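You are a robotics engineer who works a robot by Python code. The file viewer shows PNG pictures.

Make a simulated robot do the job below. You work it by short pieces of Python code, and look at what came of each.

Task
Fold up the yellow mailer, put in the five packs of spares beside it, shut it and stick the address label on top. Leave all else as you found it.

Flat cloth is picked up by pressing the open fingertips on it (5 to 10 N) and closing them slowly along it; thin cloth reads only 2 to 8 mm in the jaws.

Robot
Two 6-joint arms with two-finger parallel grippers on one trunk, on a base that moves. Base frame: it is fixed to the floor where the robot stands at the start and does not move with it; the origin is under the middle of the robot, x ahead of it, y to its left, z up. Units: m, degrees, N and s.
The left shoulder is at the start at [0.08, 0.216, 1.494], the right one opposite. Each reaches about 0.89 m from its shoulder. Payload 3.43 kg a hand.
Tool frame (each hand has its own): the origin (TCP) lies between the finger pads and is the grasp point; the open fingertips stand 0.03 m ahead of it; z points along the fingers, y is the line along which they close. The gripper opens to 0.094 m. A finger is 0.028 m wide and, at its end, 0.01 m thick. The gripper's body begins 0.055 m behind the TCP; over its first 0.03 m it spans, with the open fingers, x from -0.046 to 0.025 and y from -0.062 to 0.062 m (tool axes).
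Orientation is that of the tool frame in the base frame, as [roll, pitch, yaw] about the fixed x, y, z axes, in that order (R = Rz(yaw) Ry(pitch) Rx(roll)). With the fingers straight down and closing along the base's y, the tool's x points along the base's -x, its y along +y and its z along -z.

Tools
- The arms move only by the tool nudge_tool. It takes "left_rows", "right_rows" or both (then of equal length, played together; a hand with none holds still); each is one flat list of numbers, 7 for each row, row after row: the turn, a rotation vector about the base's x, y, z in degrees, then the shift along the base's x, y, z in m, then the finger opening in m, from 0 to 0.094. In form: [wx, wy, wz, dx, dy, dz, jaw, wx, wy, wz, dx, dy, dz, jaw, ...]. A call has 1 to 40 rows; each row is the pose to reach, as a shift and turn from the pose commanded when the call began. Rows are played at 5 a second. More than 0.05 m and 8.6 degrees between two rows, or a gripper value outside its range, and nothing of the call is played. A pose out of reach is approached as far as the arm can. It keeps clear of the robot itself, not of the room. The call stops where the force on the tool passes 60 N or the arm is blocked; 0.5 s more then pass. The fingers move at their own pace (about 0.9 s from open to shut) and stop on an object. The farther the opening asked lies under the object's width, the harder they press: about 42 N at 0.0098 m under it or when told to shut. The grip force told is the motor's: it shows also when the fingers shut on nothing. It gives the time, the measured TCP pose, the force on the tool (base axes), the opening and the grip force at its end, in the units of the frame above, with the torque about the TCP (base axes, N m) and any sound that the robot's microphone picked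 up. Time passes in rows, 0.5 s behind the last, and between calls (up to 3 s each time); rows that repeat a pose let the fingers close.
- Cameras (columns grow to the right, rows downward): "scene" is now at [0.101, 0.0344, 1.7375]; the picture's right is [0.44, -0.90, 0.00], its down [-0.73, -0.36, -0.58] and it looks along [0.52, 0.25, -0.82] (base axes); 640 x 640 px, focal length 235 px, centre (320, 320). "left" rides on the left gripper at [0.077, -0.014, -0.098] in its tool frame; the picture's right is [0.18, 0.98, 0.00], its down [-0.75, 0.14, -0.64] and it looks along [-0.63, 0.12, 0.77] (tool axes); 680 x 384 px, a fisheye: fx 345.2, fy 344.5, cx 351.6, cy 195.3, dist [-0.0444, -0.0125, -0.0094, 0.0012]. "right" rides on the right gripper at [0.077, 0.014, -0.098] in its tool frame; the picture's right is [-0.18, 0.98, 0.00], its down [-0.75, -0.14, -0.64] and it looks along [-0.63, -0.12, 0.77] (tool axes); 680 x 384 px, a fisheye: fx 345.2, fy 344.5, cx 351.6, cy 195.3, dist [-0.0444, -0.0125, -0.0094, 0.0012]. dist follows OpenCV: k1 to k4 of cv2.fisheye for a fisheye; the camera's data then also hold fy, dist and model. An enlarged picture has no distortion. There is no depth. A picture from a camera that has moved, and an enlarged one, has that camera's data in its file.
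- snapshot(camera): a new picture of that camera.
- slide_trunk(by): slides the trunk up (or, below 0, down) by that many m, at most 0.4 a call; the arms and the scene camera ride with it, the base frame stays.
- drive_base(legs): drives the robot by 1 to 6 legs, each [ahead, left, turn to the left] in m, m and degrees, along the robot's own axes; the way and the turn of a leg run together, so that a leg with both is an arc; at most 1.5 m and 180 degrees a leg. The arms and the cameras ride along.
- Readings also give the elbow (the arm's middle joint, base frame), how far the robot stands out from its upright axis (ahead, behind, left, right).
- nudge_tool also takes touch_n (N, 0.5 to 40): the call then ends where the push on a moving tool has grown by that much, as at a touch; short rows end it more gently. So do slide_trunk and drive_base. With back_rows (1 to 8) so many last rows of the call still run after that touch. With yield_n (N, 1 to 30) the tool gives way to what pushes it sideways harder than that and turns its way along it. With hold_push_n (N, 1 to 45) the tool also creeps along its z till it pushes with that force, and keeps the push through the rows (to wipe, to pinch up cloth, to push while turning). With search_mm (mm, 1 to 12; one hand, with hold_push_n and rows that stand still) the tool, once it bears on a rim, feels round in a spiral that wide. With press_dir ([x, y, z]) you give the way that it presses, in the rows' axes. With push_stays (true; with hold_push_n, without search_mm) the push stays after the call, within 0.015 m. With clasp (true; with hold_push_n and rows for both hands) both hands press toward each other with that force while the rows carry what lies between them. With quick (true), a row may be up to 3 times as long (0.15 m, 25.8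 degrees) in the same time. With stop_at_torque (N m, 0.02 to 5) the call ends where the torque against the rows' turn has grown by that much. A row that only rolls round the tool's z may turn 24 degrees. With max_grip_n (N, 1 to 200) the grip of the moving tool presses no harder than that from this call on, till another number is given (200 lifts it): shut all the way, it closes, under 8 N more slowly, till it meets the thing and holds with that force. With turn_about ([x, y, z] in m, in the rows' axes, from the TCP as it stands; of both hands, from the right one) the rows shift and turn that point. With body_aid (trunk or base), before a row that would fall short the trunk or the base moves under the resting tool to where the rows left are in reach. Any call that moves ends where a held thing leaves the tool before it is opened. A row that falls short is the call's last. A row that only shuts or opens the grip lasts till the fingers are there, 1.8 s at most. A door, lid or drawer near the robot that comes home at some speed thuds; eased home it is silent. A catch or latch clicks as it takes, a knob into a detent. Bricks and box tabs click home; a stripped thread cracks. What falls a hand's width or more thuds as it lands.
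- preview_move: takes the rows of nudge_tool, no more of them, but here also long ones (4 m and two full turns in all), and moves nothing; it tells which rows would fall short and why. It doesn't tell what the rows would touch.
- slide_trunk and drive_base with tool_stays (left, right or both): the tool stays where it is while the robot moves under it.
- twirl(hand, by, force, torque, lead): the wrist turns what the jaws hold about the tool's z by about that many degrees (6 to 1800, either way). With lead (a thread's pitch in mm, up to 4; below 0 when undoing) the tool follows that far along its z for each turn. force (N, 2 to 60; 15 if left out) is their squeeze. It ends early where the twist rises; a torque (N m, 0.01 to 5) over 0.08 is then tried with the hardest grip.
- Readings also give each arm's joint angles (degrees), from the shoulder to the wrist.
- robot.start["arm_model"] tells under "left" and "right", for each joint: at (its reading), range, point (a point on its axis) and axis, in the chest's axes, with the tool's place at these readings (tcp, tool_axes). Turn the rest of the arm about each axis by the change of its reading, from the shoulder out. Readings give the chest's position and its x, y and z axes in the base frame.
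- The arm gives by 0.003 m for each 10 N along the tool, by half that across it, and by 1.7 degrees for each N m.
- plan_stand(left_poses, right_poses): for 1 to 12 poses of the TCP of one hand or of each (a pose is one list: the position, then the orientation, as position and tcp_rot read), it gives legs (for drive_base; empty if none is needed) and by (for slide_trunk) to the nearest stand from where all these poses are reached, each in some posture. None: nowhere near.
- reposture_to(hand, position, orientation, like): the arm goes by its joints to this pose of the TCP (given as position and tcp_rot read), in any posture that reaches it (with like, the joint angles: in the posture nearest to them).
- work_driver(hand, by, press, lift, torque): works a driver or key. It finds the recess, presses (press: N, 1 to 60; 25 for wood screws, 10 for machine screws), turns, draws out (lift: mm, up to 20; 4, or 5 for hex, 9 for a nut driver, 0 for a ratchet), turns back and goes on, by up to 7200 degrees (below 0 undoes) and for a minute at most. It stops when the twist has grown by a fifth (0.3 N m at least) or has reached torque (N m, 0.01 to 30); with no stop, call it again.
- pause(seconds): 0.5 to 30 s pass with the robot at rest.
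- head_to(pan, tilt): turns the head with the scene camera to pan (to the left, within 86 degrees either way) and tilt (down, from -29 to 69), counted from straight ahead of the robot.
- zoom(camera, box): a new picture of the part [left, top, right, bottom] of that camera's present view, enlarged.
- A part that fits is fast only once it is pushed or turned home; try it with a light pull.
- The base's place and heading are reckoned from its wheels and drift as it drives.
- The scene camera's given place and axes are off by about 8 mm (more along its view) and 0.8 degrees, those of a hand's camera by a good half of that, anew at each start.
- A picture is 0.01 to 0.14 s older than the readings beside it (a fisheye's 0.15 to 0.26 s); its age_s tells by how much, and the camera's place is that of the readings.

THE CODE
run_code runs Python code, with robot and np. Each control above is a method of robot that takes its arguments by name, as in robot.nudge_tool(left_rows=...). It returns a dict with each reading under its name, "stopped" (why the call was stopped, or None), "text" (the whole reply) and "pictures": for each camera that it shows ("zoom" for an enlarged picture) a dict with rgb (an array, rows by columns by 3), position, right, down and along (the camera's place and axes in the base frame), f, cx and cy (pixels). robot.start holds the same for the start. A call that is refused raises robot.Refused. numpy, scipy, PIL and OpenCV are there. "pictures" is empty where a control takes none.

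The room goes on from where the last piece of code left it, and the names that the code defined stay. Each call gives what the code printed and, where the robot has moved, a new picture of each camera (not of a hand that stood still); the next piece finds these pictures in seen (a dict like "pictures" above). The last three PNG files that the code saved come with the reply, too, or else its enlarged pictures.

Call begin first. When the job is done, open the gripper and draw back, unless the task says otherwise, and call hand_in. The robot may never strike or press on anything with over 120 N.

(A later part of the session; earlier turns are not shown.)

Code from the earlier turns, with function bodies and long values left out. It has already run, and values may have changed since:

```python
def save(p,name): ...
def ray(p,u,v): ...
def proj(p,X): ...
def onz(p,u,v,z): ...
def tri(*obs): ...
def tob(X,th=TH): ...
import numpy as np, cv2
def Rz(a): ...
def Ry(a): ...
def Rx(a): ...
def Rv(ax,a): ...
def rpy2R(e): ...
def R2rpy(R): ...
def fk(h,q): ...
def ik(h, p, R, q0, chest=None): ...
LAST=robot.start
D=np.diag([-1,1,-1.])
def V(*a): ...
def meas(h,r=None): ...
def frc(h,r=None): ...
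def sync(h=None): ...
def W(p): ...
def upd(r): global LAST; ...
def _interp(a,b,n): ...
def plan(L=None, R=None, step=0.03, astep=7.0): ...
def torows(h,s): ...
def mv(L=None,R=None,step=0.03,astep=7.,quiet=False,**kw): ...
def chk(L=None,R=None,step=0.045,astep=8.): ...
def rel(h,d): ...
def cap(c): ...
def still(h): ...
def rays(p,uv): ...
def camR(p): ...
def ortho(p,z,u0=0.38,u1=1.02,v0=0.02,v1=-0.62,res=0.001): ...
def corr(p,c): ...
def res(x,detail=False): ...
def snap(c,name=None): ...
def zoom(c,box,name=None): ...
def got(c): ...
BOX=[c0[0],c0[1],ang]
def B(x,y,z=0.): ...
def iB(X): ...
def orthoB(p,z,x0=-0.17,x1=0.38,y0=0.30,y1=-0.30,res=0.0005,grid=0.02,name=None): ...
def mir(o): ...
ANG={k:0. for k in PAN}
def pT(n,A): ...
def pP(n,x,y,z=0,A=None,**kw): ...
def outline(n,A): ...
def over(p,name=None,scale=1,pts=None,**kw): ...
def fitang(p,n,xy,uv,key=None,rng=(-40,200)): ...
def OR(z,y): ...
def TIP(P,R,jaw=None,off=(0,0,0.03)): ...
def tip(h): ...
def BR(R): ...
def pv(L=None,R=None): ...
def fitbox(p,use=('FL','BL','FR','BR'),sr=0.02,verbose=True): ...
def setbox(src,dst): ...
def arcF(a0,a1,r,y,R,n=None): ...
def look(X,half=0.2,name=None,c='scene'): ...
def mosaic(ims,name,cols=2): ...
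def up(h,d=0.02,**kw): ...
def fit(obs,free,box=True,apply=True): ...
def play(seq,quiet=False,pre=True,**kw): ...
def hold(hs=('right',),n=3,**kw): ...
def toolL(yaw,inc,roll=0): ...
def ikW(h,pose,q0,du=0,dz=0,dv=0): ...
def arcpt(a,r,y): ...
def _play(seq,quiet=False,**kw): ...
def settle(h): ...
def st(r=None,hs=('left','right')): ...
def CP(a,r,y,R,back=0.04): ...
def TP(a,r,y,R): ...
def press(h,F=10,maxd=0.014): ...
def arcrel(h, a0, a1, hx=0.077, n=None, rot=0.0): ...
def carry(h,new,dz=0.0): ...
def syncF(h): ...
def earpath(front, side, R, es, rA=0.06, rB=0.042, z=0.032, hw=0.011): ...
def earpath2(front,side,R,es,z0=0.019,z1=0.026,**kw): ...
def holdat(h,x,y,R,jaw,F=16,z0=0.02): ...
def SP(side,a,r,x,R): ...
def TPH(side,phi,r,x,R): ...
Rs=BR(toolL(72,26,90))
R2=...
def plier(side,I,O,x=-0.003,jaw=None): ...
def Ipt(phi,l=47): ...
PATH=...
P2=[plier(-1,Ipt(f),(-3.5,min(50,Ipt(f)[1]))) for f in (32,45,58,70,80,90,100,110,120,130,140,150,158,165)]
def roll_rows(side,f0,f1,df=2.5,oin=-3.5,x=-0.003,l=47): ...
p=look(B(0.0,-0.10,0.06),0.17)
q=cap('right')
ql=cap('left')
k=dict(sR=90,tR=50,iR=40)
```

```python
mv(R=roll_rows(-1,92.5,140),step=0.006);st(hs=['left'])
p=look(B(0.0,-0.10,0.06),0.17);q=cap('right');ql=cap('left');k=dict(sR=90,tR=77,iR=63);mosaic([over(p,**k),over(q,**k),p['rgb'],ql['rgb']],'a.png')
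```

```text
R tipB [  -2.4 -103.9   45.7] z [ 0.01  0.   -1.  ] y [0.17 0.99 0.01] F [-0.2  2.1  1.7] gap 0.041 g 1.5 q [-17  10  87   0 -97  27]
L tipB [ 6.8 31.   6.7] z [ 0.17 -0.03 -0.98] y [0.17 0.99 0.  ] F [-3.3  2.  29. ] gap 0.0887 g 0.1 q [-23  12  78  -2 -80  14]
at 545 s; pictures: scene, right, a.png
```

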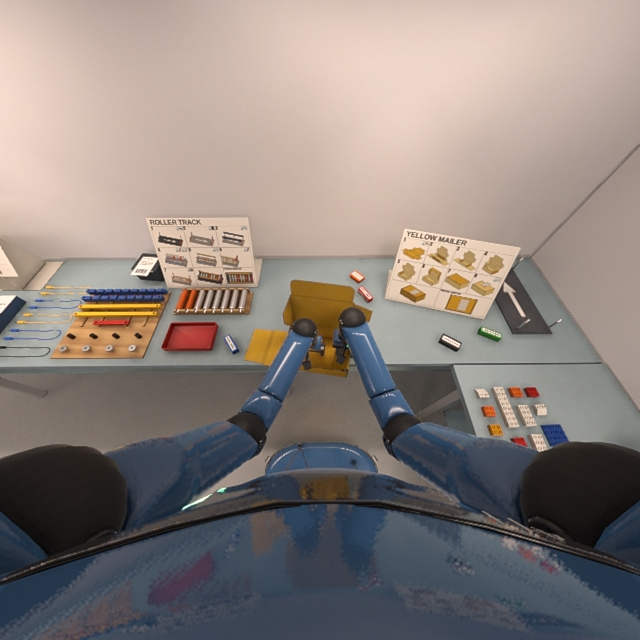

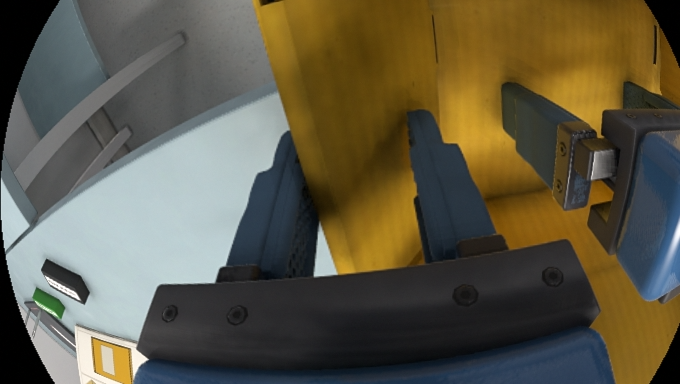

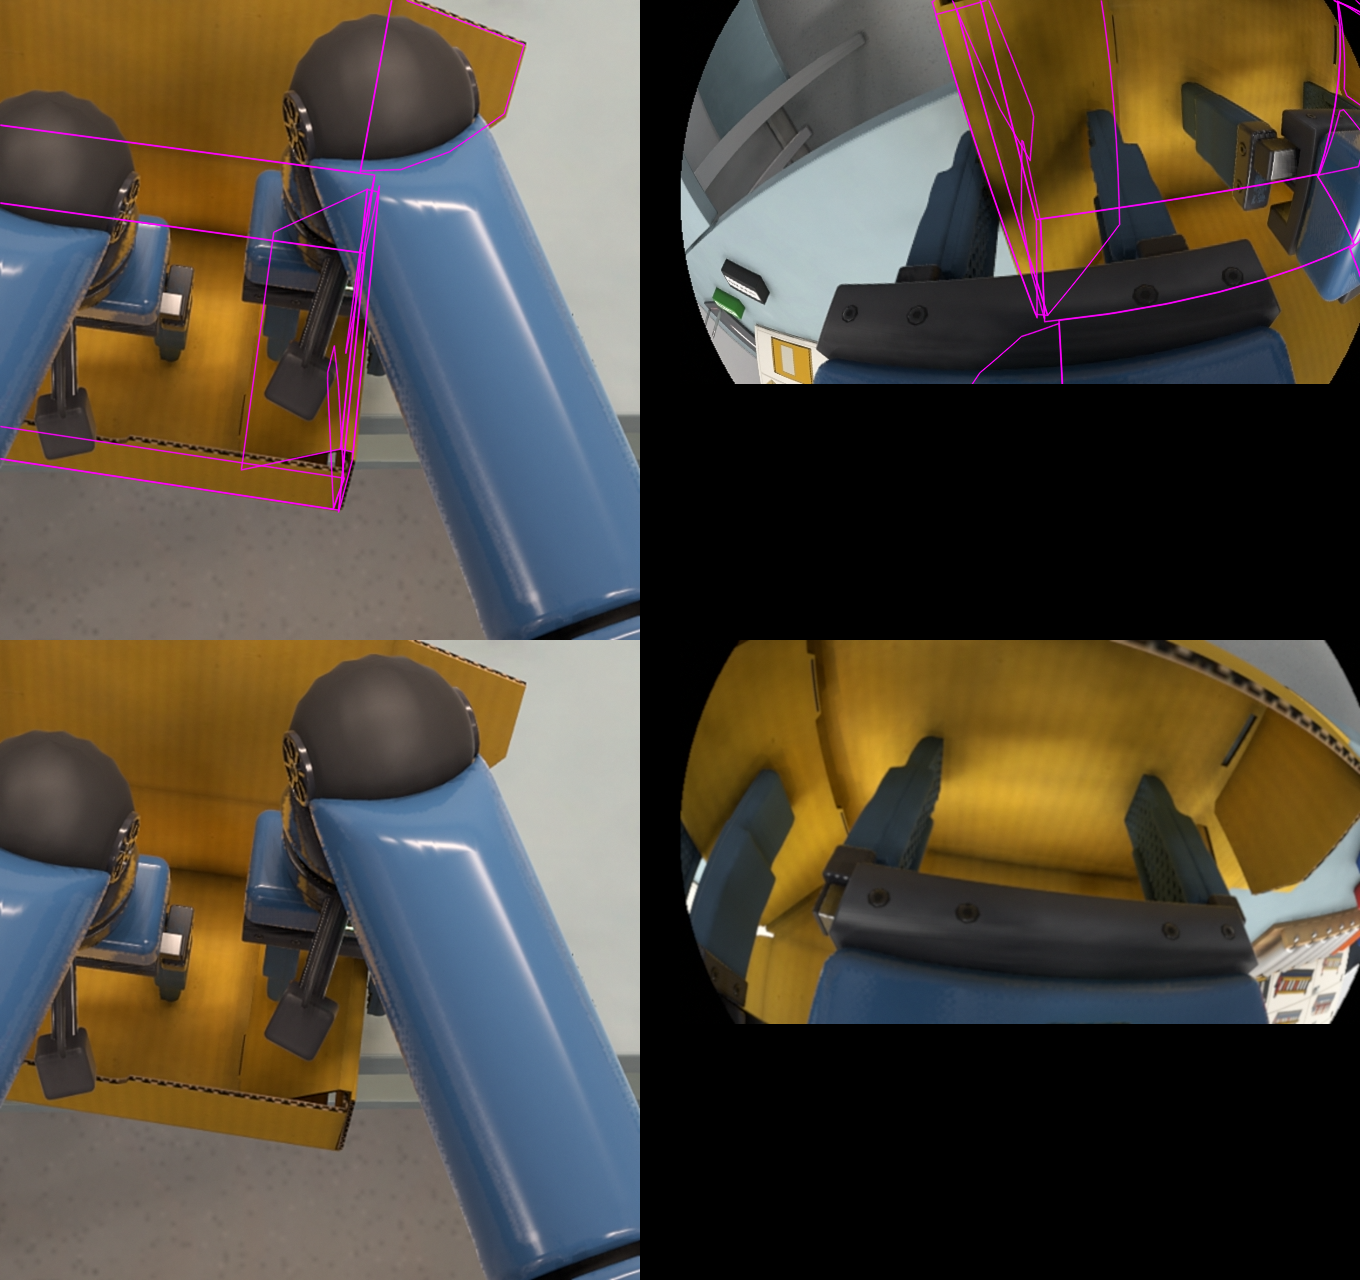

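```python
r=mv(R=roll_rows(-1,142.5,167.5),step=0.004);hold(('right',),3);st(hs=['right'])
for g in (0.017,0.013):
    c=-3+g*500
    r=mv(R=TIP(B(-0.003,-(0.121-c/1000),0.027),BR(D),g),step=0.002);r=hold(('right',),3);st(hs=['right'])
p=look(B(0.0,-0.10,0.06),0.17);q=cap('right');ql=cap('left');qz=zoom('left',[20,0,240,220]);mosaic([p['rgb'],q['rgb'],qz['rgb'],ql['rgb']],'a.png')
```

```text
R tipB [  -1.8 -107.4   40.2] z [-0.  0. -1.] y [0.17 0.99 0.  ] F [ 0.6 -0.3 -1.9] gap 0.032 g 2.7 q [-17  10  87   0 -97  26]
  > stopped in row 6 (right hand): the held thing left the tool; the commanded pose is now the measured one
R tipB [  -2.3 -108.8   39.1] z [ 0.    0.01 -1.  ] y [0.17 0.98 0.01] F [ 0.1 -2.9  0.8] gap 0.0225 g 9.4 q [-17  10  87   0 -97  26]
R tipB [  -2.5 -110.    40.4] z [ 0.01  0.03 -1.  ] y [0.17 0.98 0.03] F [-1.1  9.5 27.9] gap 0.0217 g 16.3 q [-16  10  87   2 -96  25]
R tipB [  -2.5 -110.1   40.4] z [ 0.01  0.03 -1.  ] y [0.17 0.98 0.03] F [-2.2  9.7 28.4] gap 0.0215 g 16.5 q [-16   9  87   2 -96  25]
R tipB [  -2.5 -110.2   40.3] z [ 0.01  0.03 -1.  ] y [0.17 0.98 0.03] F [-2.7 11.9 28.5] gap 0.0212 g 20.4 q [-16   9  87   2 -96  25]
R tipB [  -2.4 -110.3   40.3] z [ 0.01  0.03 -1.  ] y [0.17 0.99 0.03] F [-2.6 12.1 26.9] gap 0.0211 g 19.7 q [-16   9  87   2 -96  25]
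at 553 s; pictures: scene, right, a.png
```

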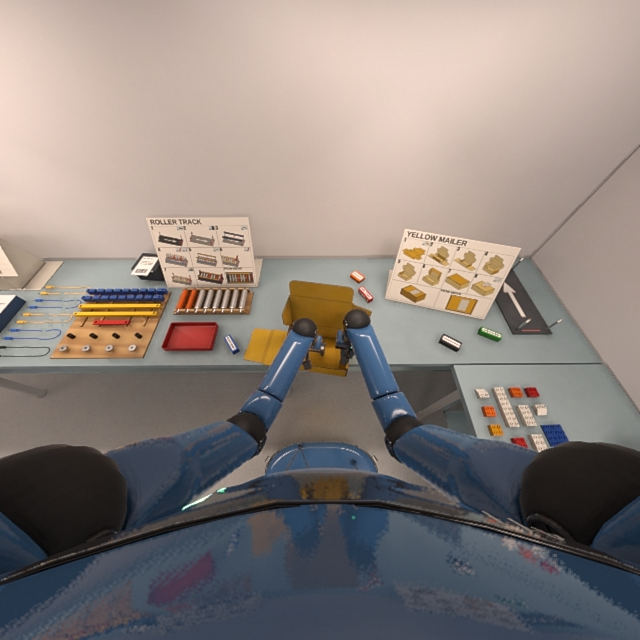

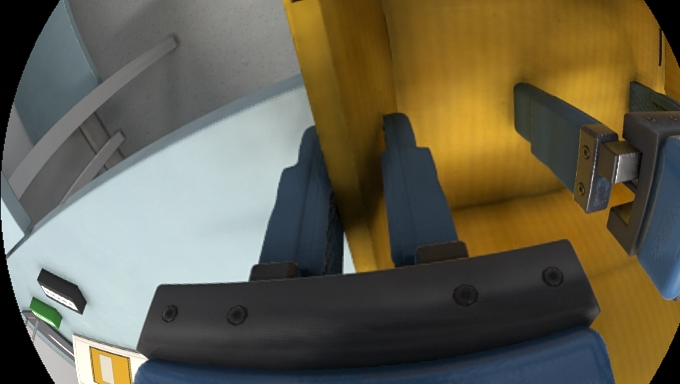

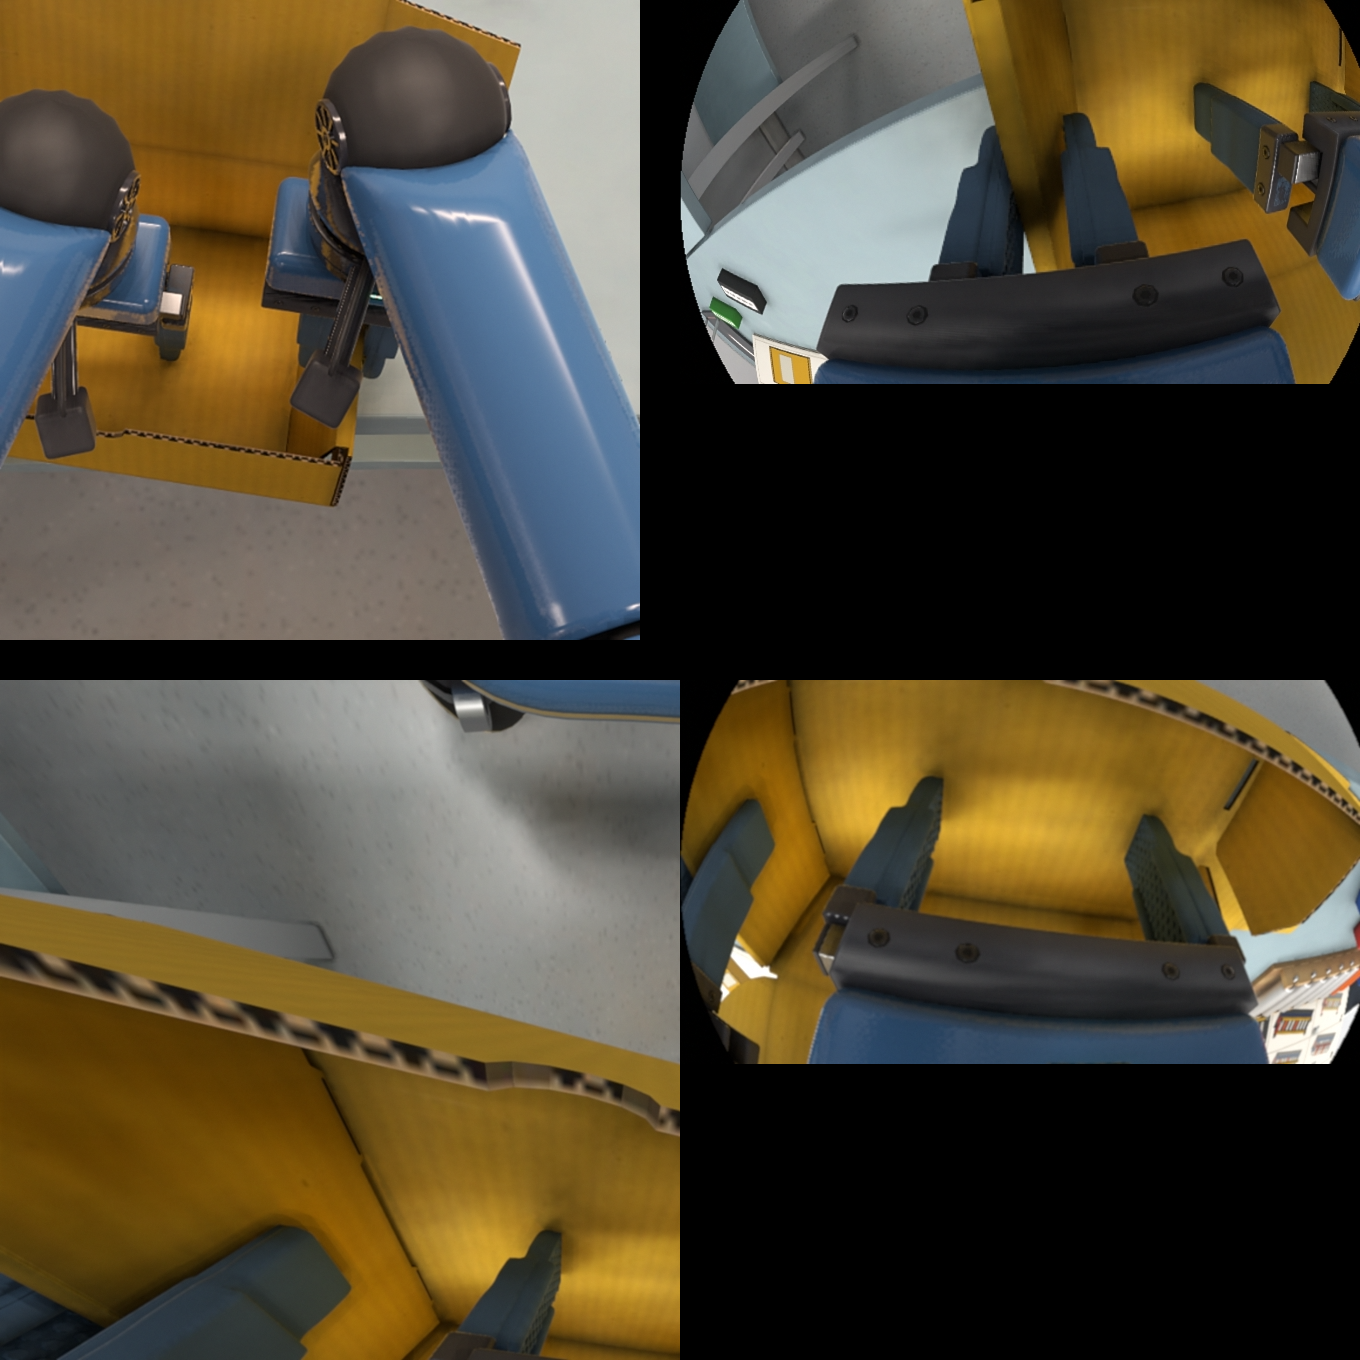

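```python
st()
mv(R=TIP(B(-0.003,-0.1125,0.040),BR(D),0.013),step=0.003);hold(('right',),3);st()
ql=zoom('left',[20,0,240,220],'a.png')
```

```text
L tipB [ 6.1 32.   7.1] z [ 0.17 -0.03 -0.99] y [ 0.17  0.99 -0.  ] F [-1.2 -0.6  1. ] gap 0.0883 g 0.0 q [-23  12  78  -2 -80  14]
R tipB [  -2.4 -110.3   40.3] z [ 0.01  0.03 -1.  ] y [0.17 0.99 0.03] F [-2.6 12.1 26.9] gap 0.0211 g 19.7 q [-16   9  87   2 -96  25]
R tipB [  -2.7 -112.8   39.8] z [ 0.01  0.03 -1.  ] y [0.18 0.98 0.03] F [2.1 0.1 2.6] gap 0.0209 g 18.1 q [-16   9  88   1 -96  26]
L tipB [ 8.3 31.   6.5] z [ 0.17 -0.03 -0.99] y [ 0.17  0.99 -0.  ] F [-1.3  0.2  3.7] gap 0.0883 g 0.0 q [-23  12  78  -2 -80  14]
R tipB [  -2.8 -112.9   40. ] z [ 0.01  0.02 -1.  ] y [0.18 0.98 0.02] F [ 2.2 -0.4  1.7] gap 0.0209 g 18.0 q [-16   9  88   1 -96  26]
at 555 s; pictures: scene, a.png
```

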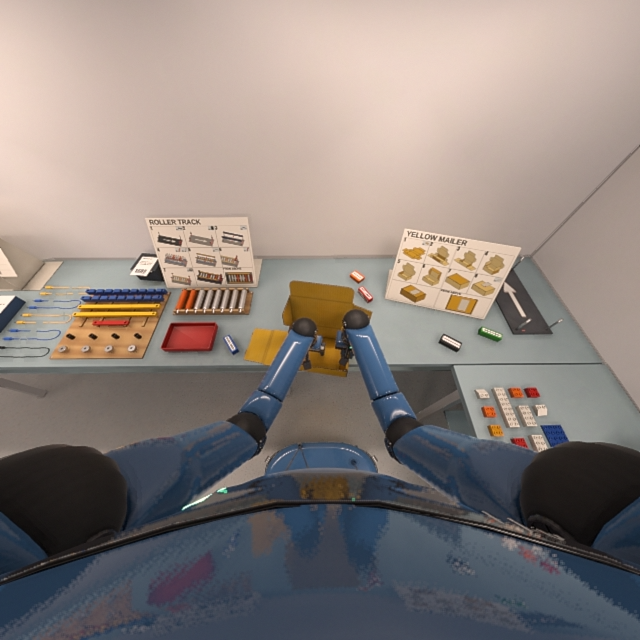

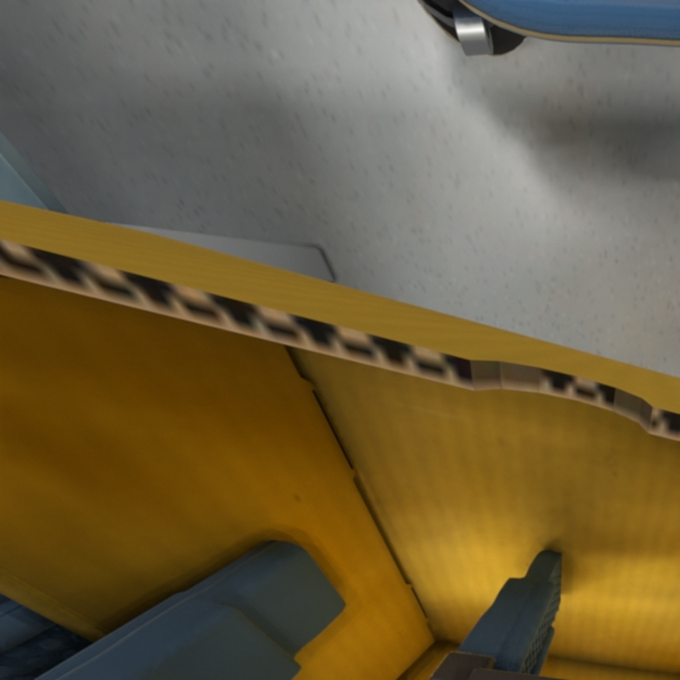

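```python
syncF('left');press('left',22,maxd=0.02);st()
p=look(B(-0.07,-0.11,0.05),0.06);p2=look(B(0.0,-0.0,0.03),0.3);q=zoom('right',[240,0,440,200]);mosaic([p['rgb'],over(p,sR=90,tR=92,iR=72,F=89),over(p2,sR=90,tR=92,iR=72,F=89),q['rgb']],'a.png')
```

```text
left press [-5.8  1.1 21.9] tip [ 8.1 30.9  6.2]
L tipB [ 8.1 30.9  6.2] z [ 0.16 -0.03 -0.99] y [ 0.17  0.99 -0.  ] F [-5.8  1.1 21.9] gap 0.0883 g 0.1 q [-23  12  77  -2 -80  14]
R tipB [  -2.9 -112.8   39.7] z [ 0.01  0.02 -1.  ] y [0.18 0.98 0.02] F [6.3 1.4 0.8] gap 0.0208 g 18.3 q [-16   9  88   1 -96  26]
at 559 s; pictures: scene, a.png
```

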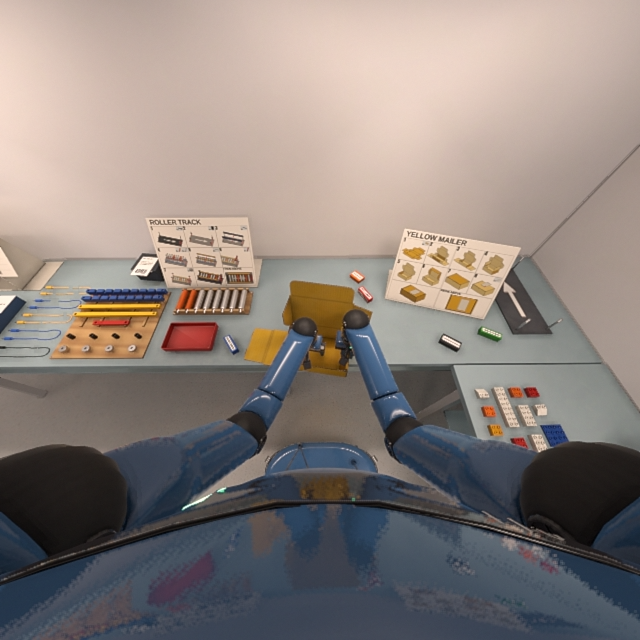

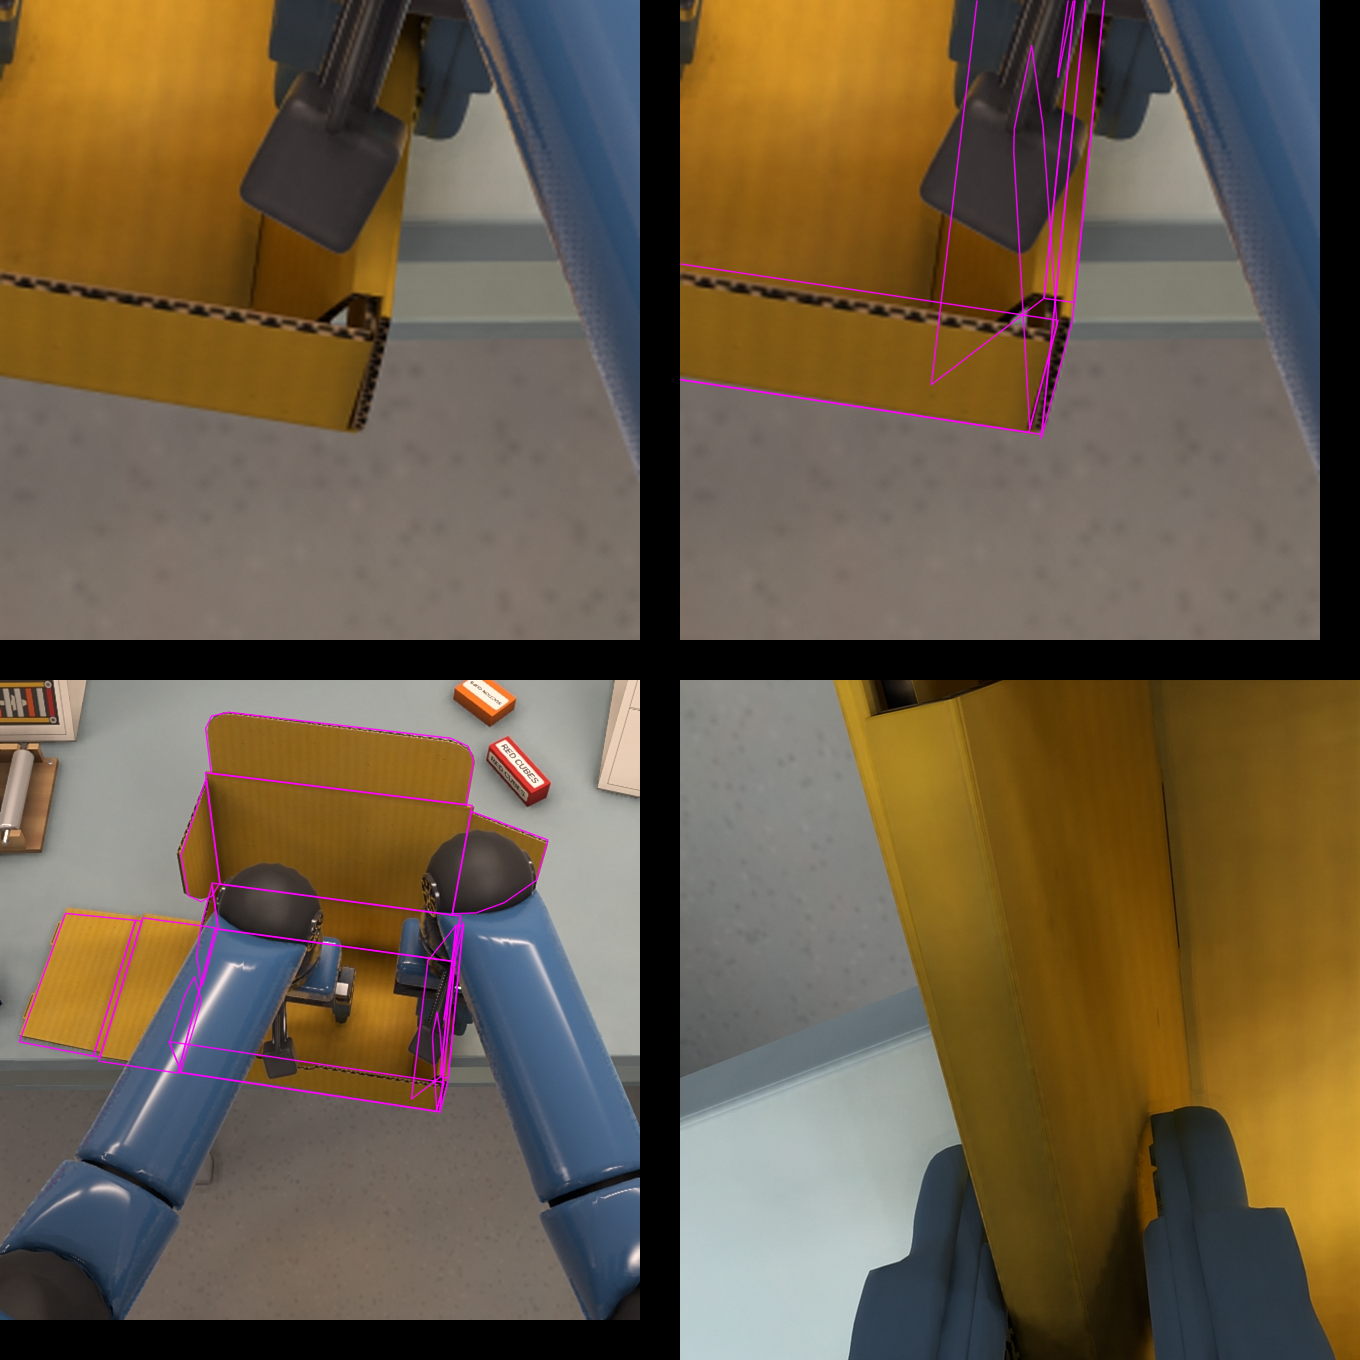

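```python
def clampR(g,z,side=-1,oin=-3.0,x=-0.003,jaw=None): return TIP(B(x,side*(0.121-(oin/1000+g/2)),z),BR(D),g if jaw is None else jaw)
mv(R=clampR(0.029,0.040),step=0.002,quiet=True);hold(('right',),4);st(hs=['right'])
mv(R=[clampR(0.033,0.028),clampR(0.037,0.016)],step=0.003,quiet=True);hold(('right',),3);st(hs=['right'])
for g,j in ((0.031,0.029),(0.026,0.022),(0.021,0.015),(0.016,0.008),(0.013,0.003)):
    r=mv(R=clampR(g,0.016,jaw=j),step=0.002,quiet=True,max_grip_n=38);st(r,['right']);r=hold(('right',),2);st(r,['right'])
ql=zoom('left',[20,0,240,220],'a.png')
```

```text
R tipB [  -5.2 -111.    39.1] z [ 0. -0. -1.] y [ 0.17  0.99 -0.  ] F [-1.2 -0.4 -0.5] gap 0.0291 g 0.7 q [-17  10  87   0 -97  26]
R tipB [  -4.1 -105.3   16. ] z [-0. -0. -1.] y [ 0.17  0.98 -0.  ] F [-0.7 -0.   0.8] gap 0.0373 g 0.5 q [-17  10  82   0 -93  27]
R tipB [  -3.7 -108.9   16.5] z [ 0.  0. -1.] y [0.17 0.98 0.  ] F [0.3 0.7 1.9] gap 0.0296 g 1.7 q [-17  10  82   0 -92  26]
R tipB [  -3.7 -109.    16.5] z [ 0.  0. -1.] y [0.17 0.98 0.  ] F [1.6 0.4 0.7] gap 0.0295 g 1.3 q [-17  10  82   0 -92  27]
R tipB [  -4.1 -110.3   15.9] z [ 0.  0. -1.] y [0.18 0.98 0.01] F [ 1.7 -0.   1. ] gap 0.0243 g 9.7 q [-17  10  83   0 -92  26]
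R tipB [  -4.1 -110.4   15.9] z [ 0.  0. -1.] y [0.18 0.98 0.  ] F [1.3 0.8 1. ] gap 0.0242 g 8.6 q [-17  10  83   0 -92  26]
R tipB [  -4.3 -113.2   17.5] z [ 0.    0.01 -1.  ] y [0.18 0.98 0.01] F [ 0.2 -0.7  3.3] gap 0.0179 g 15.7 q [-16   9  83   1 -92  26]
R tipB [  -4.3 -113.3   17.5] z [ 0.    0.01 -1.  ] y [0.18 0.98 0.01] F [-0.3 -2.2  2.2] gap 0.0178 g 15.2 q [-16   9  83   1 -92  26]
R tipB [  -5.  -116.9   17.3] z [ 0. -0. -1.] y [ 0.18  0.98 -0.  ] F [0.4 0.8 3.6] gap 0.0128 g 18.4 q [-16   9  83   0 -93  26]
R tipB [  -5.  -116.9   17.3] z [ 0. -0. -1.] y [ 0.18  0.98 -0.  ] F [0.6 1.5 2.4] gap 0.0128 g 18.4 q [-16   9  83   0 -93  26]
R tipB [  -4.9 -116.9   17.3] z [ 0. -0. -1.] y [ 0.18  0.98 -0.  ] F [-2.   2.5  2.8] gap 0.0125 g 42.2 q [-16   9  83   0 -93  26]
R tipB [  -4.8 -117.1   17.3] z [ 0. -0. -1.] y [ 0.18  0.98 -0.  ] F [0.5 1.5 2.4] gap 0.0125 g 42.3 q [-16   9  83   0 -93  26]
at 571 s; pictures: scene, right, a.png
```

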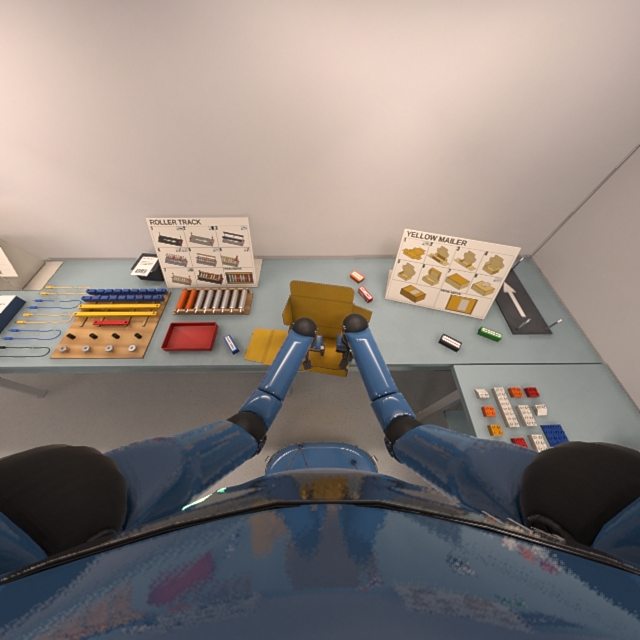

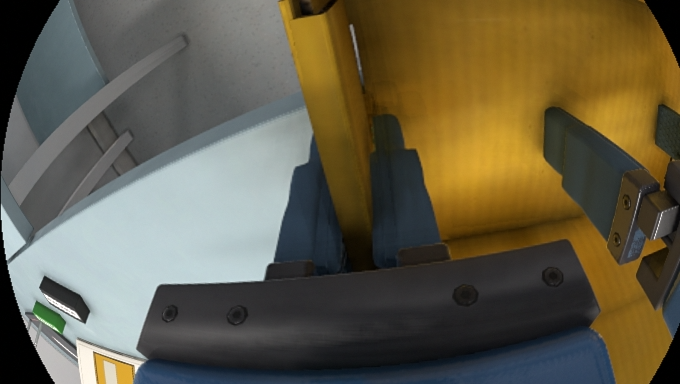

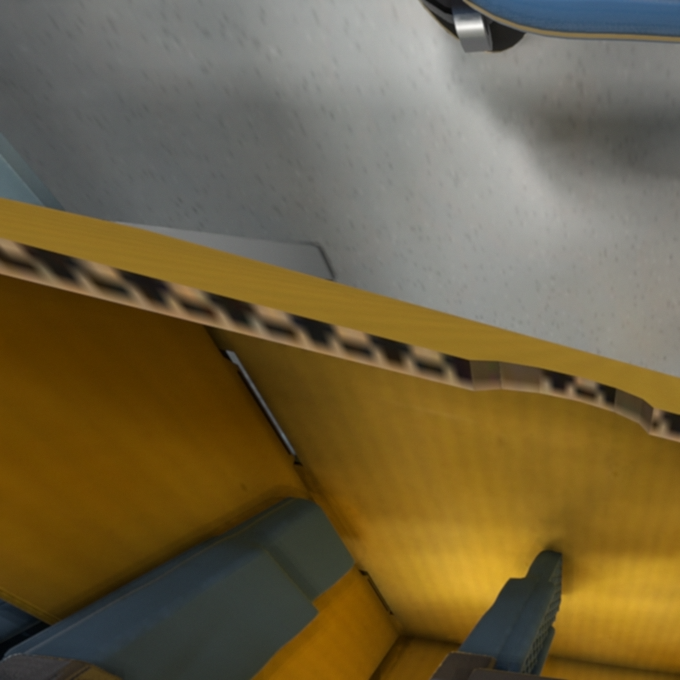

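```python
print(LAST['text'][-500:]);print([k for k in LAST if 'left' not in k and 'right' not in k])
for g in (0.018,0.026,0.04):
    r=mv(R=clampR(g,0.017,oin=-3-(g-0.0125)*300),step=0.002,quiet=True);st(r,['right']);r=hold(('right',),2);st(r,['right'])
ql=zoom('left',[20,0,240,220]);q=zoom('right',[240,0,440,200]);mosaic([ql['rgb'],q['rgb']],'a.png')
```

```text
finger_gap: 0.0125
right_gripper_force: 42.3
right_joint angles: [-16.0, 9.4, 0.0, 83.3, 0.0, -92.8, 25.8]
right_elbow: [0.397, -0.3522, 1.0711]
right joints allow a turn about the tool's z of: [140.0, -190.0]
trunk travel left (down, up): [-0.755, 0.085]
robot x, y, heading: [0.1657, -0.2529, 25.1]
stands out: [0.545, 0.362, 0.36, 0.359]
chest position: [0.1616, -0.2551, 1.423]
chest axes: [[0.9056, 0.424, 0.0019], [-0.424, 0.9057, -0.0004], [-0.0019, -0.0005, 1.0]]
head pan, tilt: [-0.1, 57.9]
['stopped', 'text', 'time', 'robot x, y, heading', 'stands out', 'chest position', 'chest axes', 'head pan, tilt', 'pictures']
R tipB [  -4.5 -117.7   16.3] z [ 0. -0. -1.] y [ 0.17  0.99 -0.  ] F [ 0.1 -0.3  0.9] gap 0.0179 g 0.3 q [-16   9  84   0 -93  25]
R tipB [  -4.4 -117.6   16.3] z [ 0. -0. -1.] y [ 0.17  0.99 -0.  ] F [-0.2  0.7 -0.2] gap 0.0179 g 0.0 q [-16   9  84   0 -93  25]
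R tipB [  -4.4 -116.6   15.5] z [ 0. -0. -1.] y [ 0.17  0.99 -0.  ] F [-0.2 -0.7 -0.1] gap 0.0257 g 0.1 q [-16   9  84   0 -93  26]
R tipB [  -4.4 -116.7   15.5] z [ 0. -0. -1.] y [ 0.17  0.99 -0.  ] F [-0.2 -0.6 -0.1] gap 0.0257 g 0.2 q [-16   9  84   0 -93  26]
R tipB [  -5.6 -111.4   15.2] z [ 0. -0. -1.] y [ 0.17  0.99 -0.  ] F [ 0.5 -1.2  0.3] gap 0.0395 g 0.1 q [-17   9  83   0 -92  26]
R tipB [  -5.4 -111.5   15.3] z [ 0. -0. -1.] y [ 0.17  0.99 -0.  ] F [-0.4 -0.2  0.6] gap 0.0395 g 0.1 q [-17   9  83   0 -92  26]
at 575 s; pictures: scene, right, a.png
```

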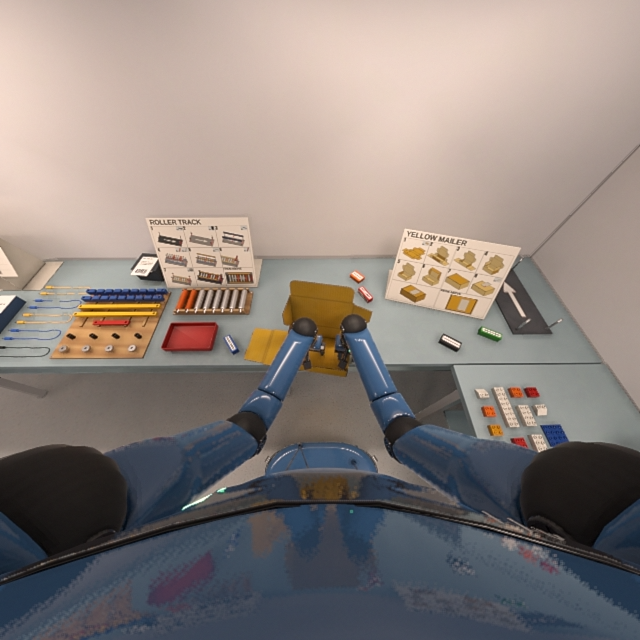

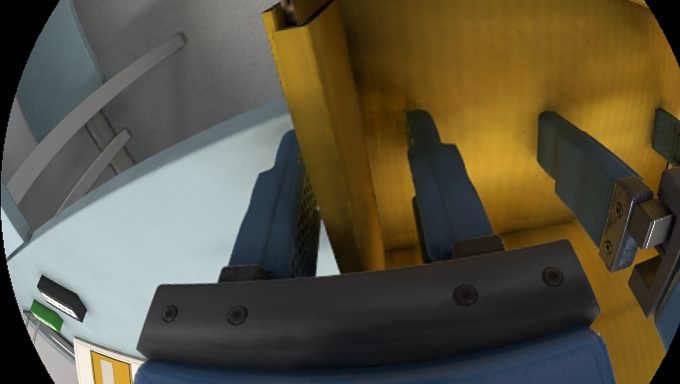

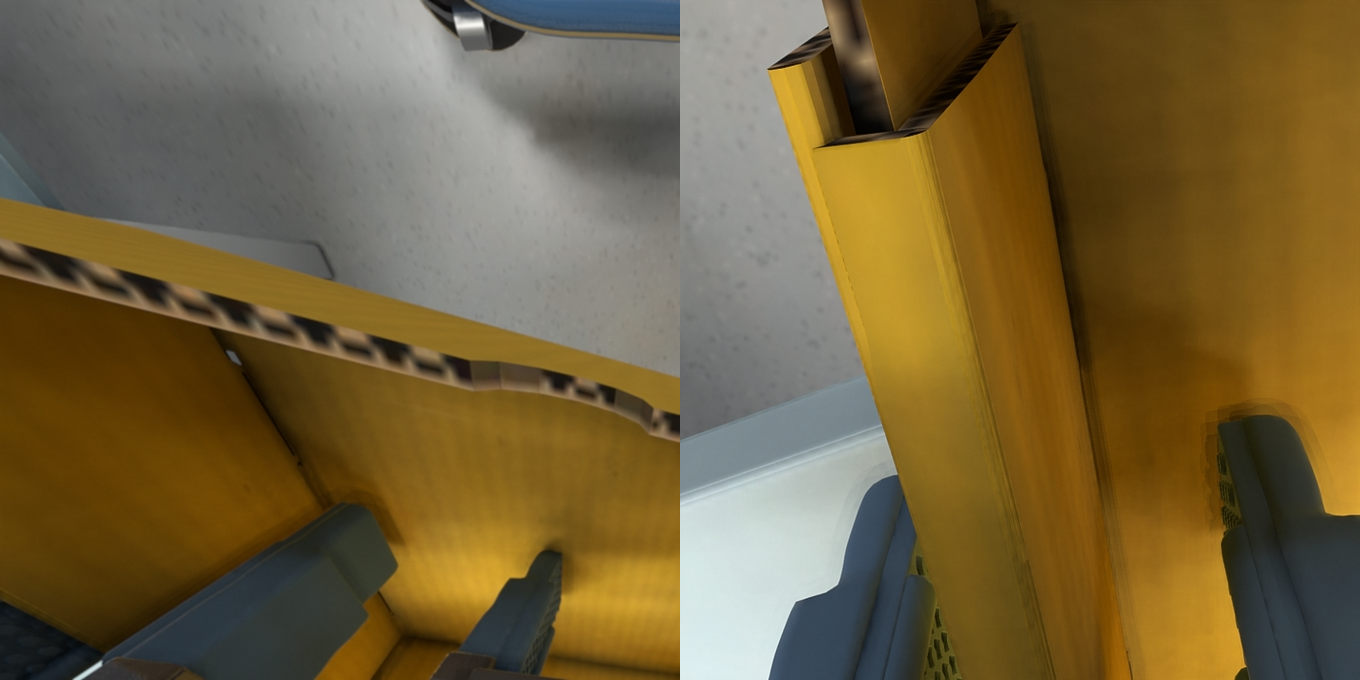

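```python
mv(R=TIP(B(-0.005,-0.121,0.017),BR(D),0.05),step=0.003);hold(('right',),3)
mv(R=[TIP(B(-0.005,-0.121,0.10),BR(Ry(-8)@D)),TIP(B(-0.03,-0.23,0.12),BR(Rx(25)@Ry(-10)@D))],step=0.012)
p=look(B(0.0,-0.09,0.04),0.13);ql=zoom('left',[20,0,240,220]);p2=look(B(0.0,-0.0,0.03),0.3);k=dict(sR=90,tR=90,iR=90,F=88,Bk=86)
mosaic([p['rgb'],over(p,**k),ql['rgb'],over(p2,**k)],'a.png')
```

```text
R tipB [  -5.6 -122.1   17.3] z [-0.  0. -1.] y [0.17 0.99 0.  ] F [ 0.2 -0.1  0. ] gap 0.0495 g 0.0 q [-16   9  84   0 -93  25]
R tipB [ -31.8 -231.1  118.5] z [ 0.25  0.38 -0.89] y [0.15 0.89 0.42] F [-0.2  0.1  0.3] gap 0.0495 g 0.0 q [ 16  -7 116  26 -99   2]
at 581 s; pictures: scene, right, a.png
```

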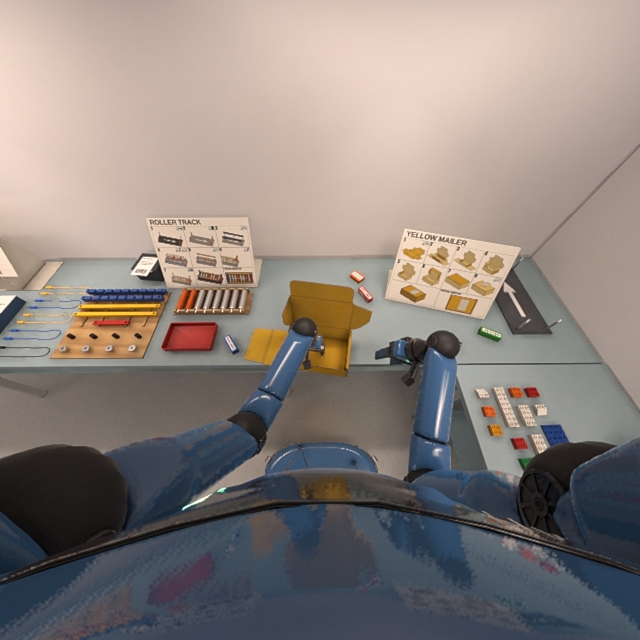

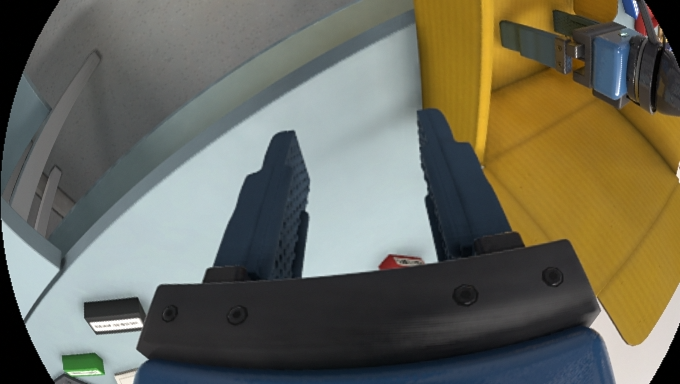

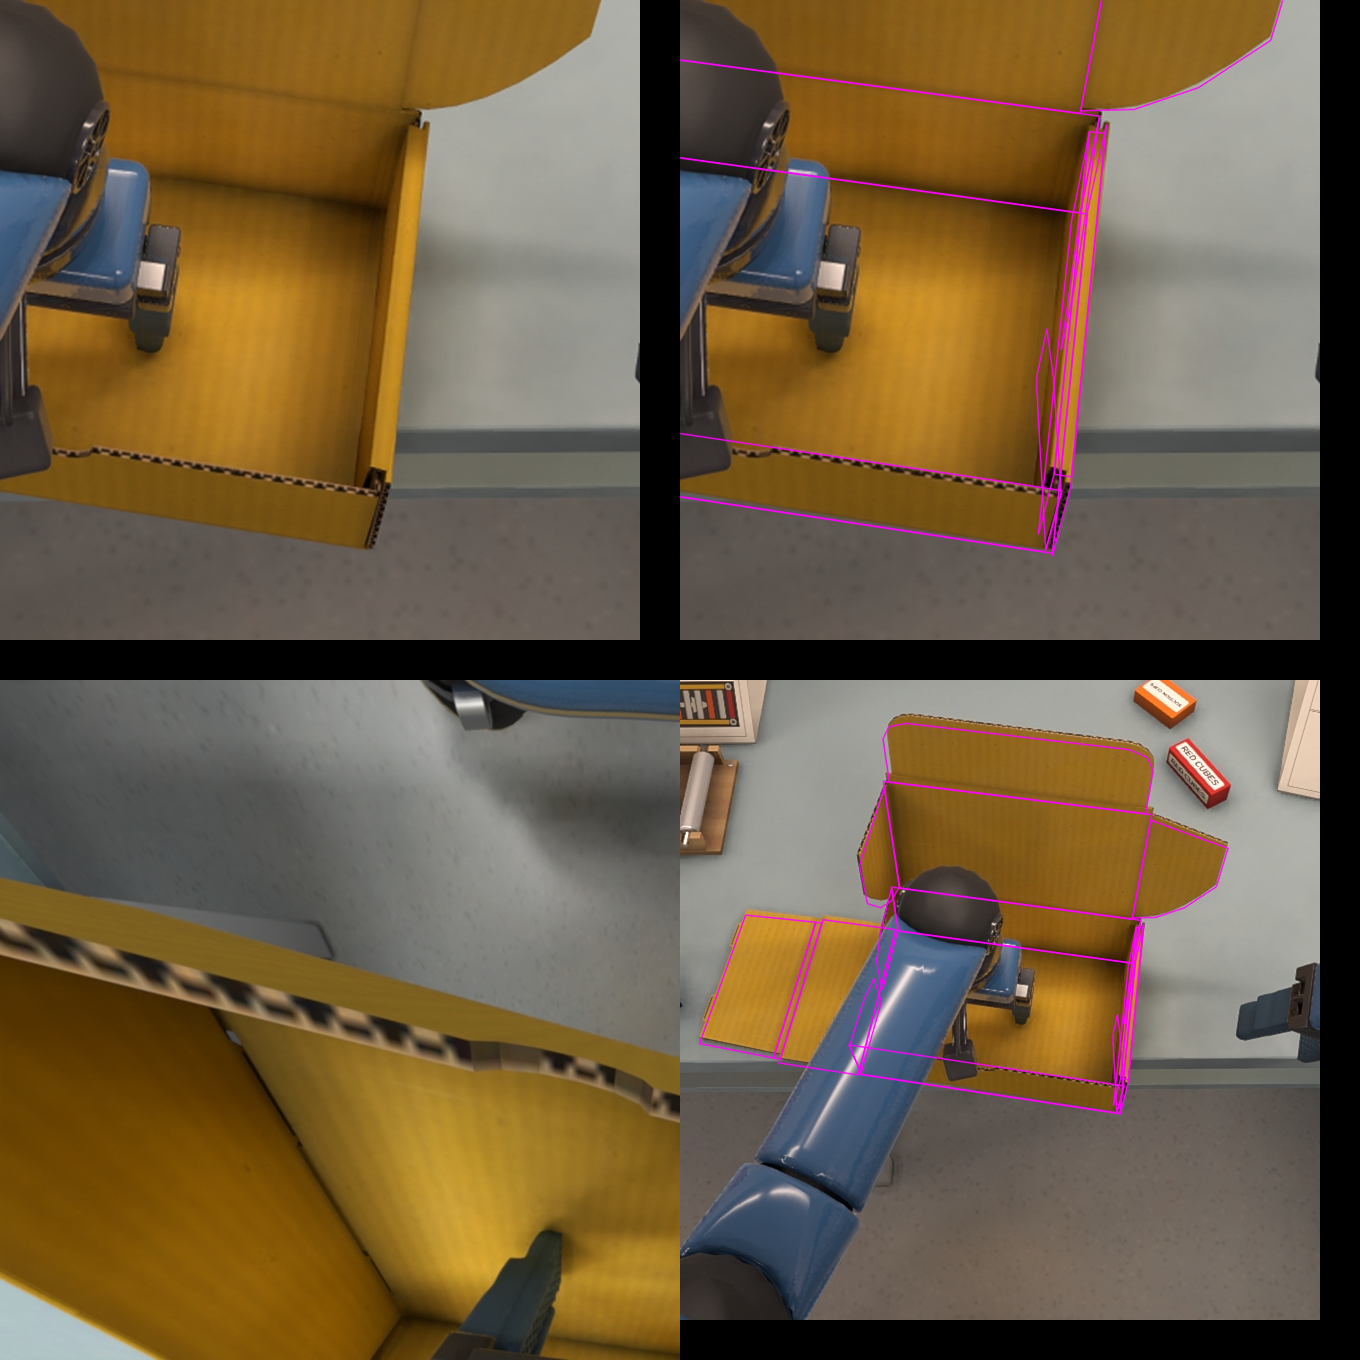

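```python
LOG=[]
def upd(r):
    global LAST
    if 'left_position' in r:
        LAST=r;LOG.append(r['text'])
        ex=[k for k in r if 'sound' in k.lower()]
        if ex: print('SOUND',{k:r[k] for k in ex})
    return r
ANG.update(sR=90,tR=90,iR=90,F=88,Bk=85,eFR=90,eBR=90)
fit([(p2,'floor',(71,276),(66,230)),(p2,'floor',(-71,276),(22,359)),(p,'floor',(-77,-121),(371,548)),(p2,'lid',(272,-176),(548,163)),(p,'F',(-152,-118),(381,493)),(p,'Bk',(152,-118),(420,112))],['Bk','F'])
RH=BR(Ry(-10)@D)
mv(L=[TIP(B(0.0,0.03,0.05),RH),TIP(B(-0.045,0.035,0.10),RH),TIP(B(-0.06,0.19,0.13),BR(Ry(-25)@Rx(-15)@D),0.0)],step=0.02)
mv(R=[TIP(B(-0.005,-0.118,0.10),BR(Ry(-8)@D),0.05),TIP(B(-0.005,-0.118,0.035),BR(D))],step=0.015,quiet=True)
mv(R=(None,None,0.0),max_grip_n=25,quiet=True);hold(('right',),5);st(hs=['right'])
new=[0.540,-0.30,10.]
mv(R=carry('right',new,0.001),step=0.004,astep=1.5); BOX[:]=new
mv(R=(None,None,0.05),quiet=True);hold(('right',),3)
mv(R=[TIP(B(-0.005,-0.118,0.10),BR(Ry(-10)@D))],step=0.02)
p=look(B(0.0,0.0,0.03),0.32);over(p,'a.png');
```

```text
BOX [  0.5405  -0.2901 -10.1609] {'Bk': 85.4, 'F': 85.7} res [1.5 1.9 0.7 1.4 1.1 1.9]
L tipB [-60.5 189.7 131.1] z [ 0.36 -0.33 -0.87] y [ 0.28  0.93 -0.24] F [ 0.7 -0.1  0. ] gap 0.0002 g 30.1 q [ 13  -4 115  23 -92 -21]
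R tipB [  -7.7 -119.8   33.6] z [-0. -0. -1.] y [ 0.18  0.98 -0.  ] F [-1.   0.2  0.2] gap 0.0128 g 24.8 q [-16   8  88   0 -96  26]
R tipB [  36.2 -122.8   34.9] z [-0.   -0.01 -1.  ] y [-0.17  0.99 -0.01] F [-0.2  0.4  0. ] gap 0.0128 g 23.9 q [-13  15  80   0 -94   3]
R tipB [  -8.2 -117.6   99.8] z [ 0.17  0.03 -0.98] y [-0.17  0.99 -0.  ] F [-0.   0.4  1.2] gap 0.0498 g 0.0 q [-14   9  99  -1 -98   3]
at 598 s; pictures: scene, right, left, a.png
```

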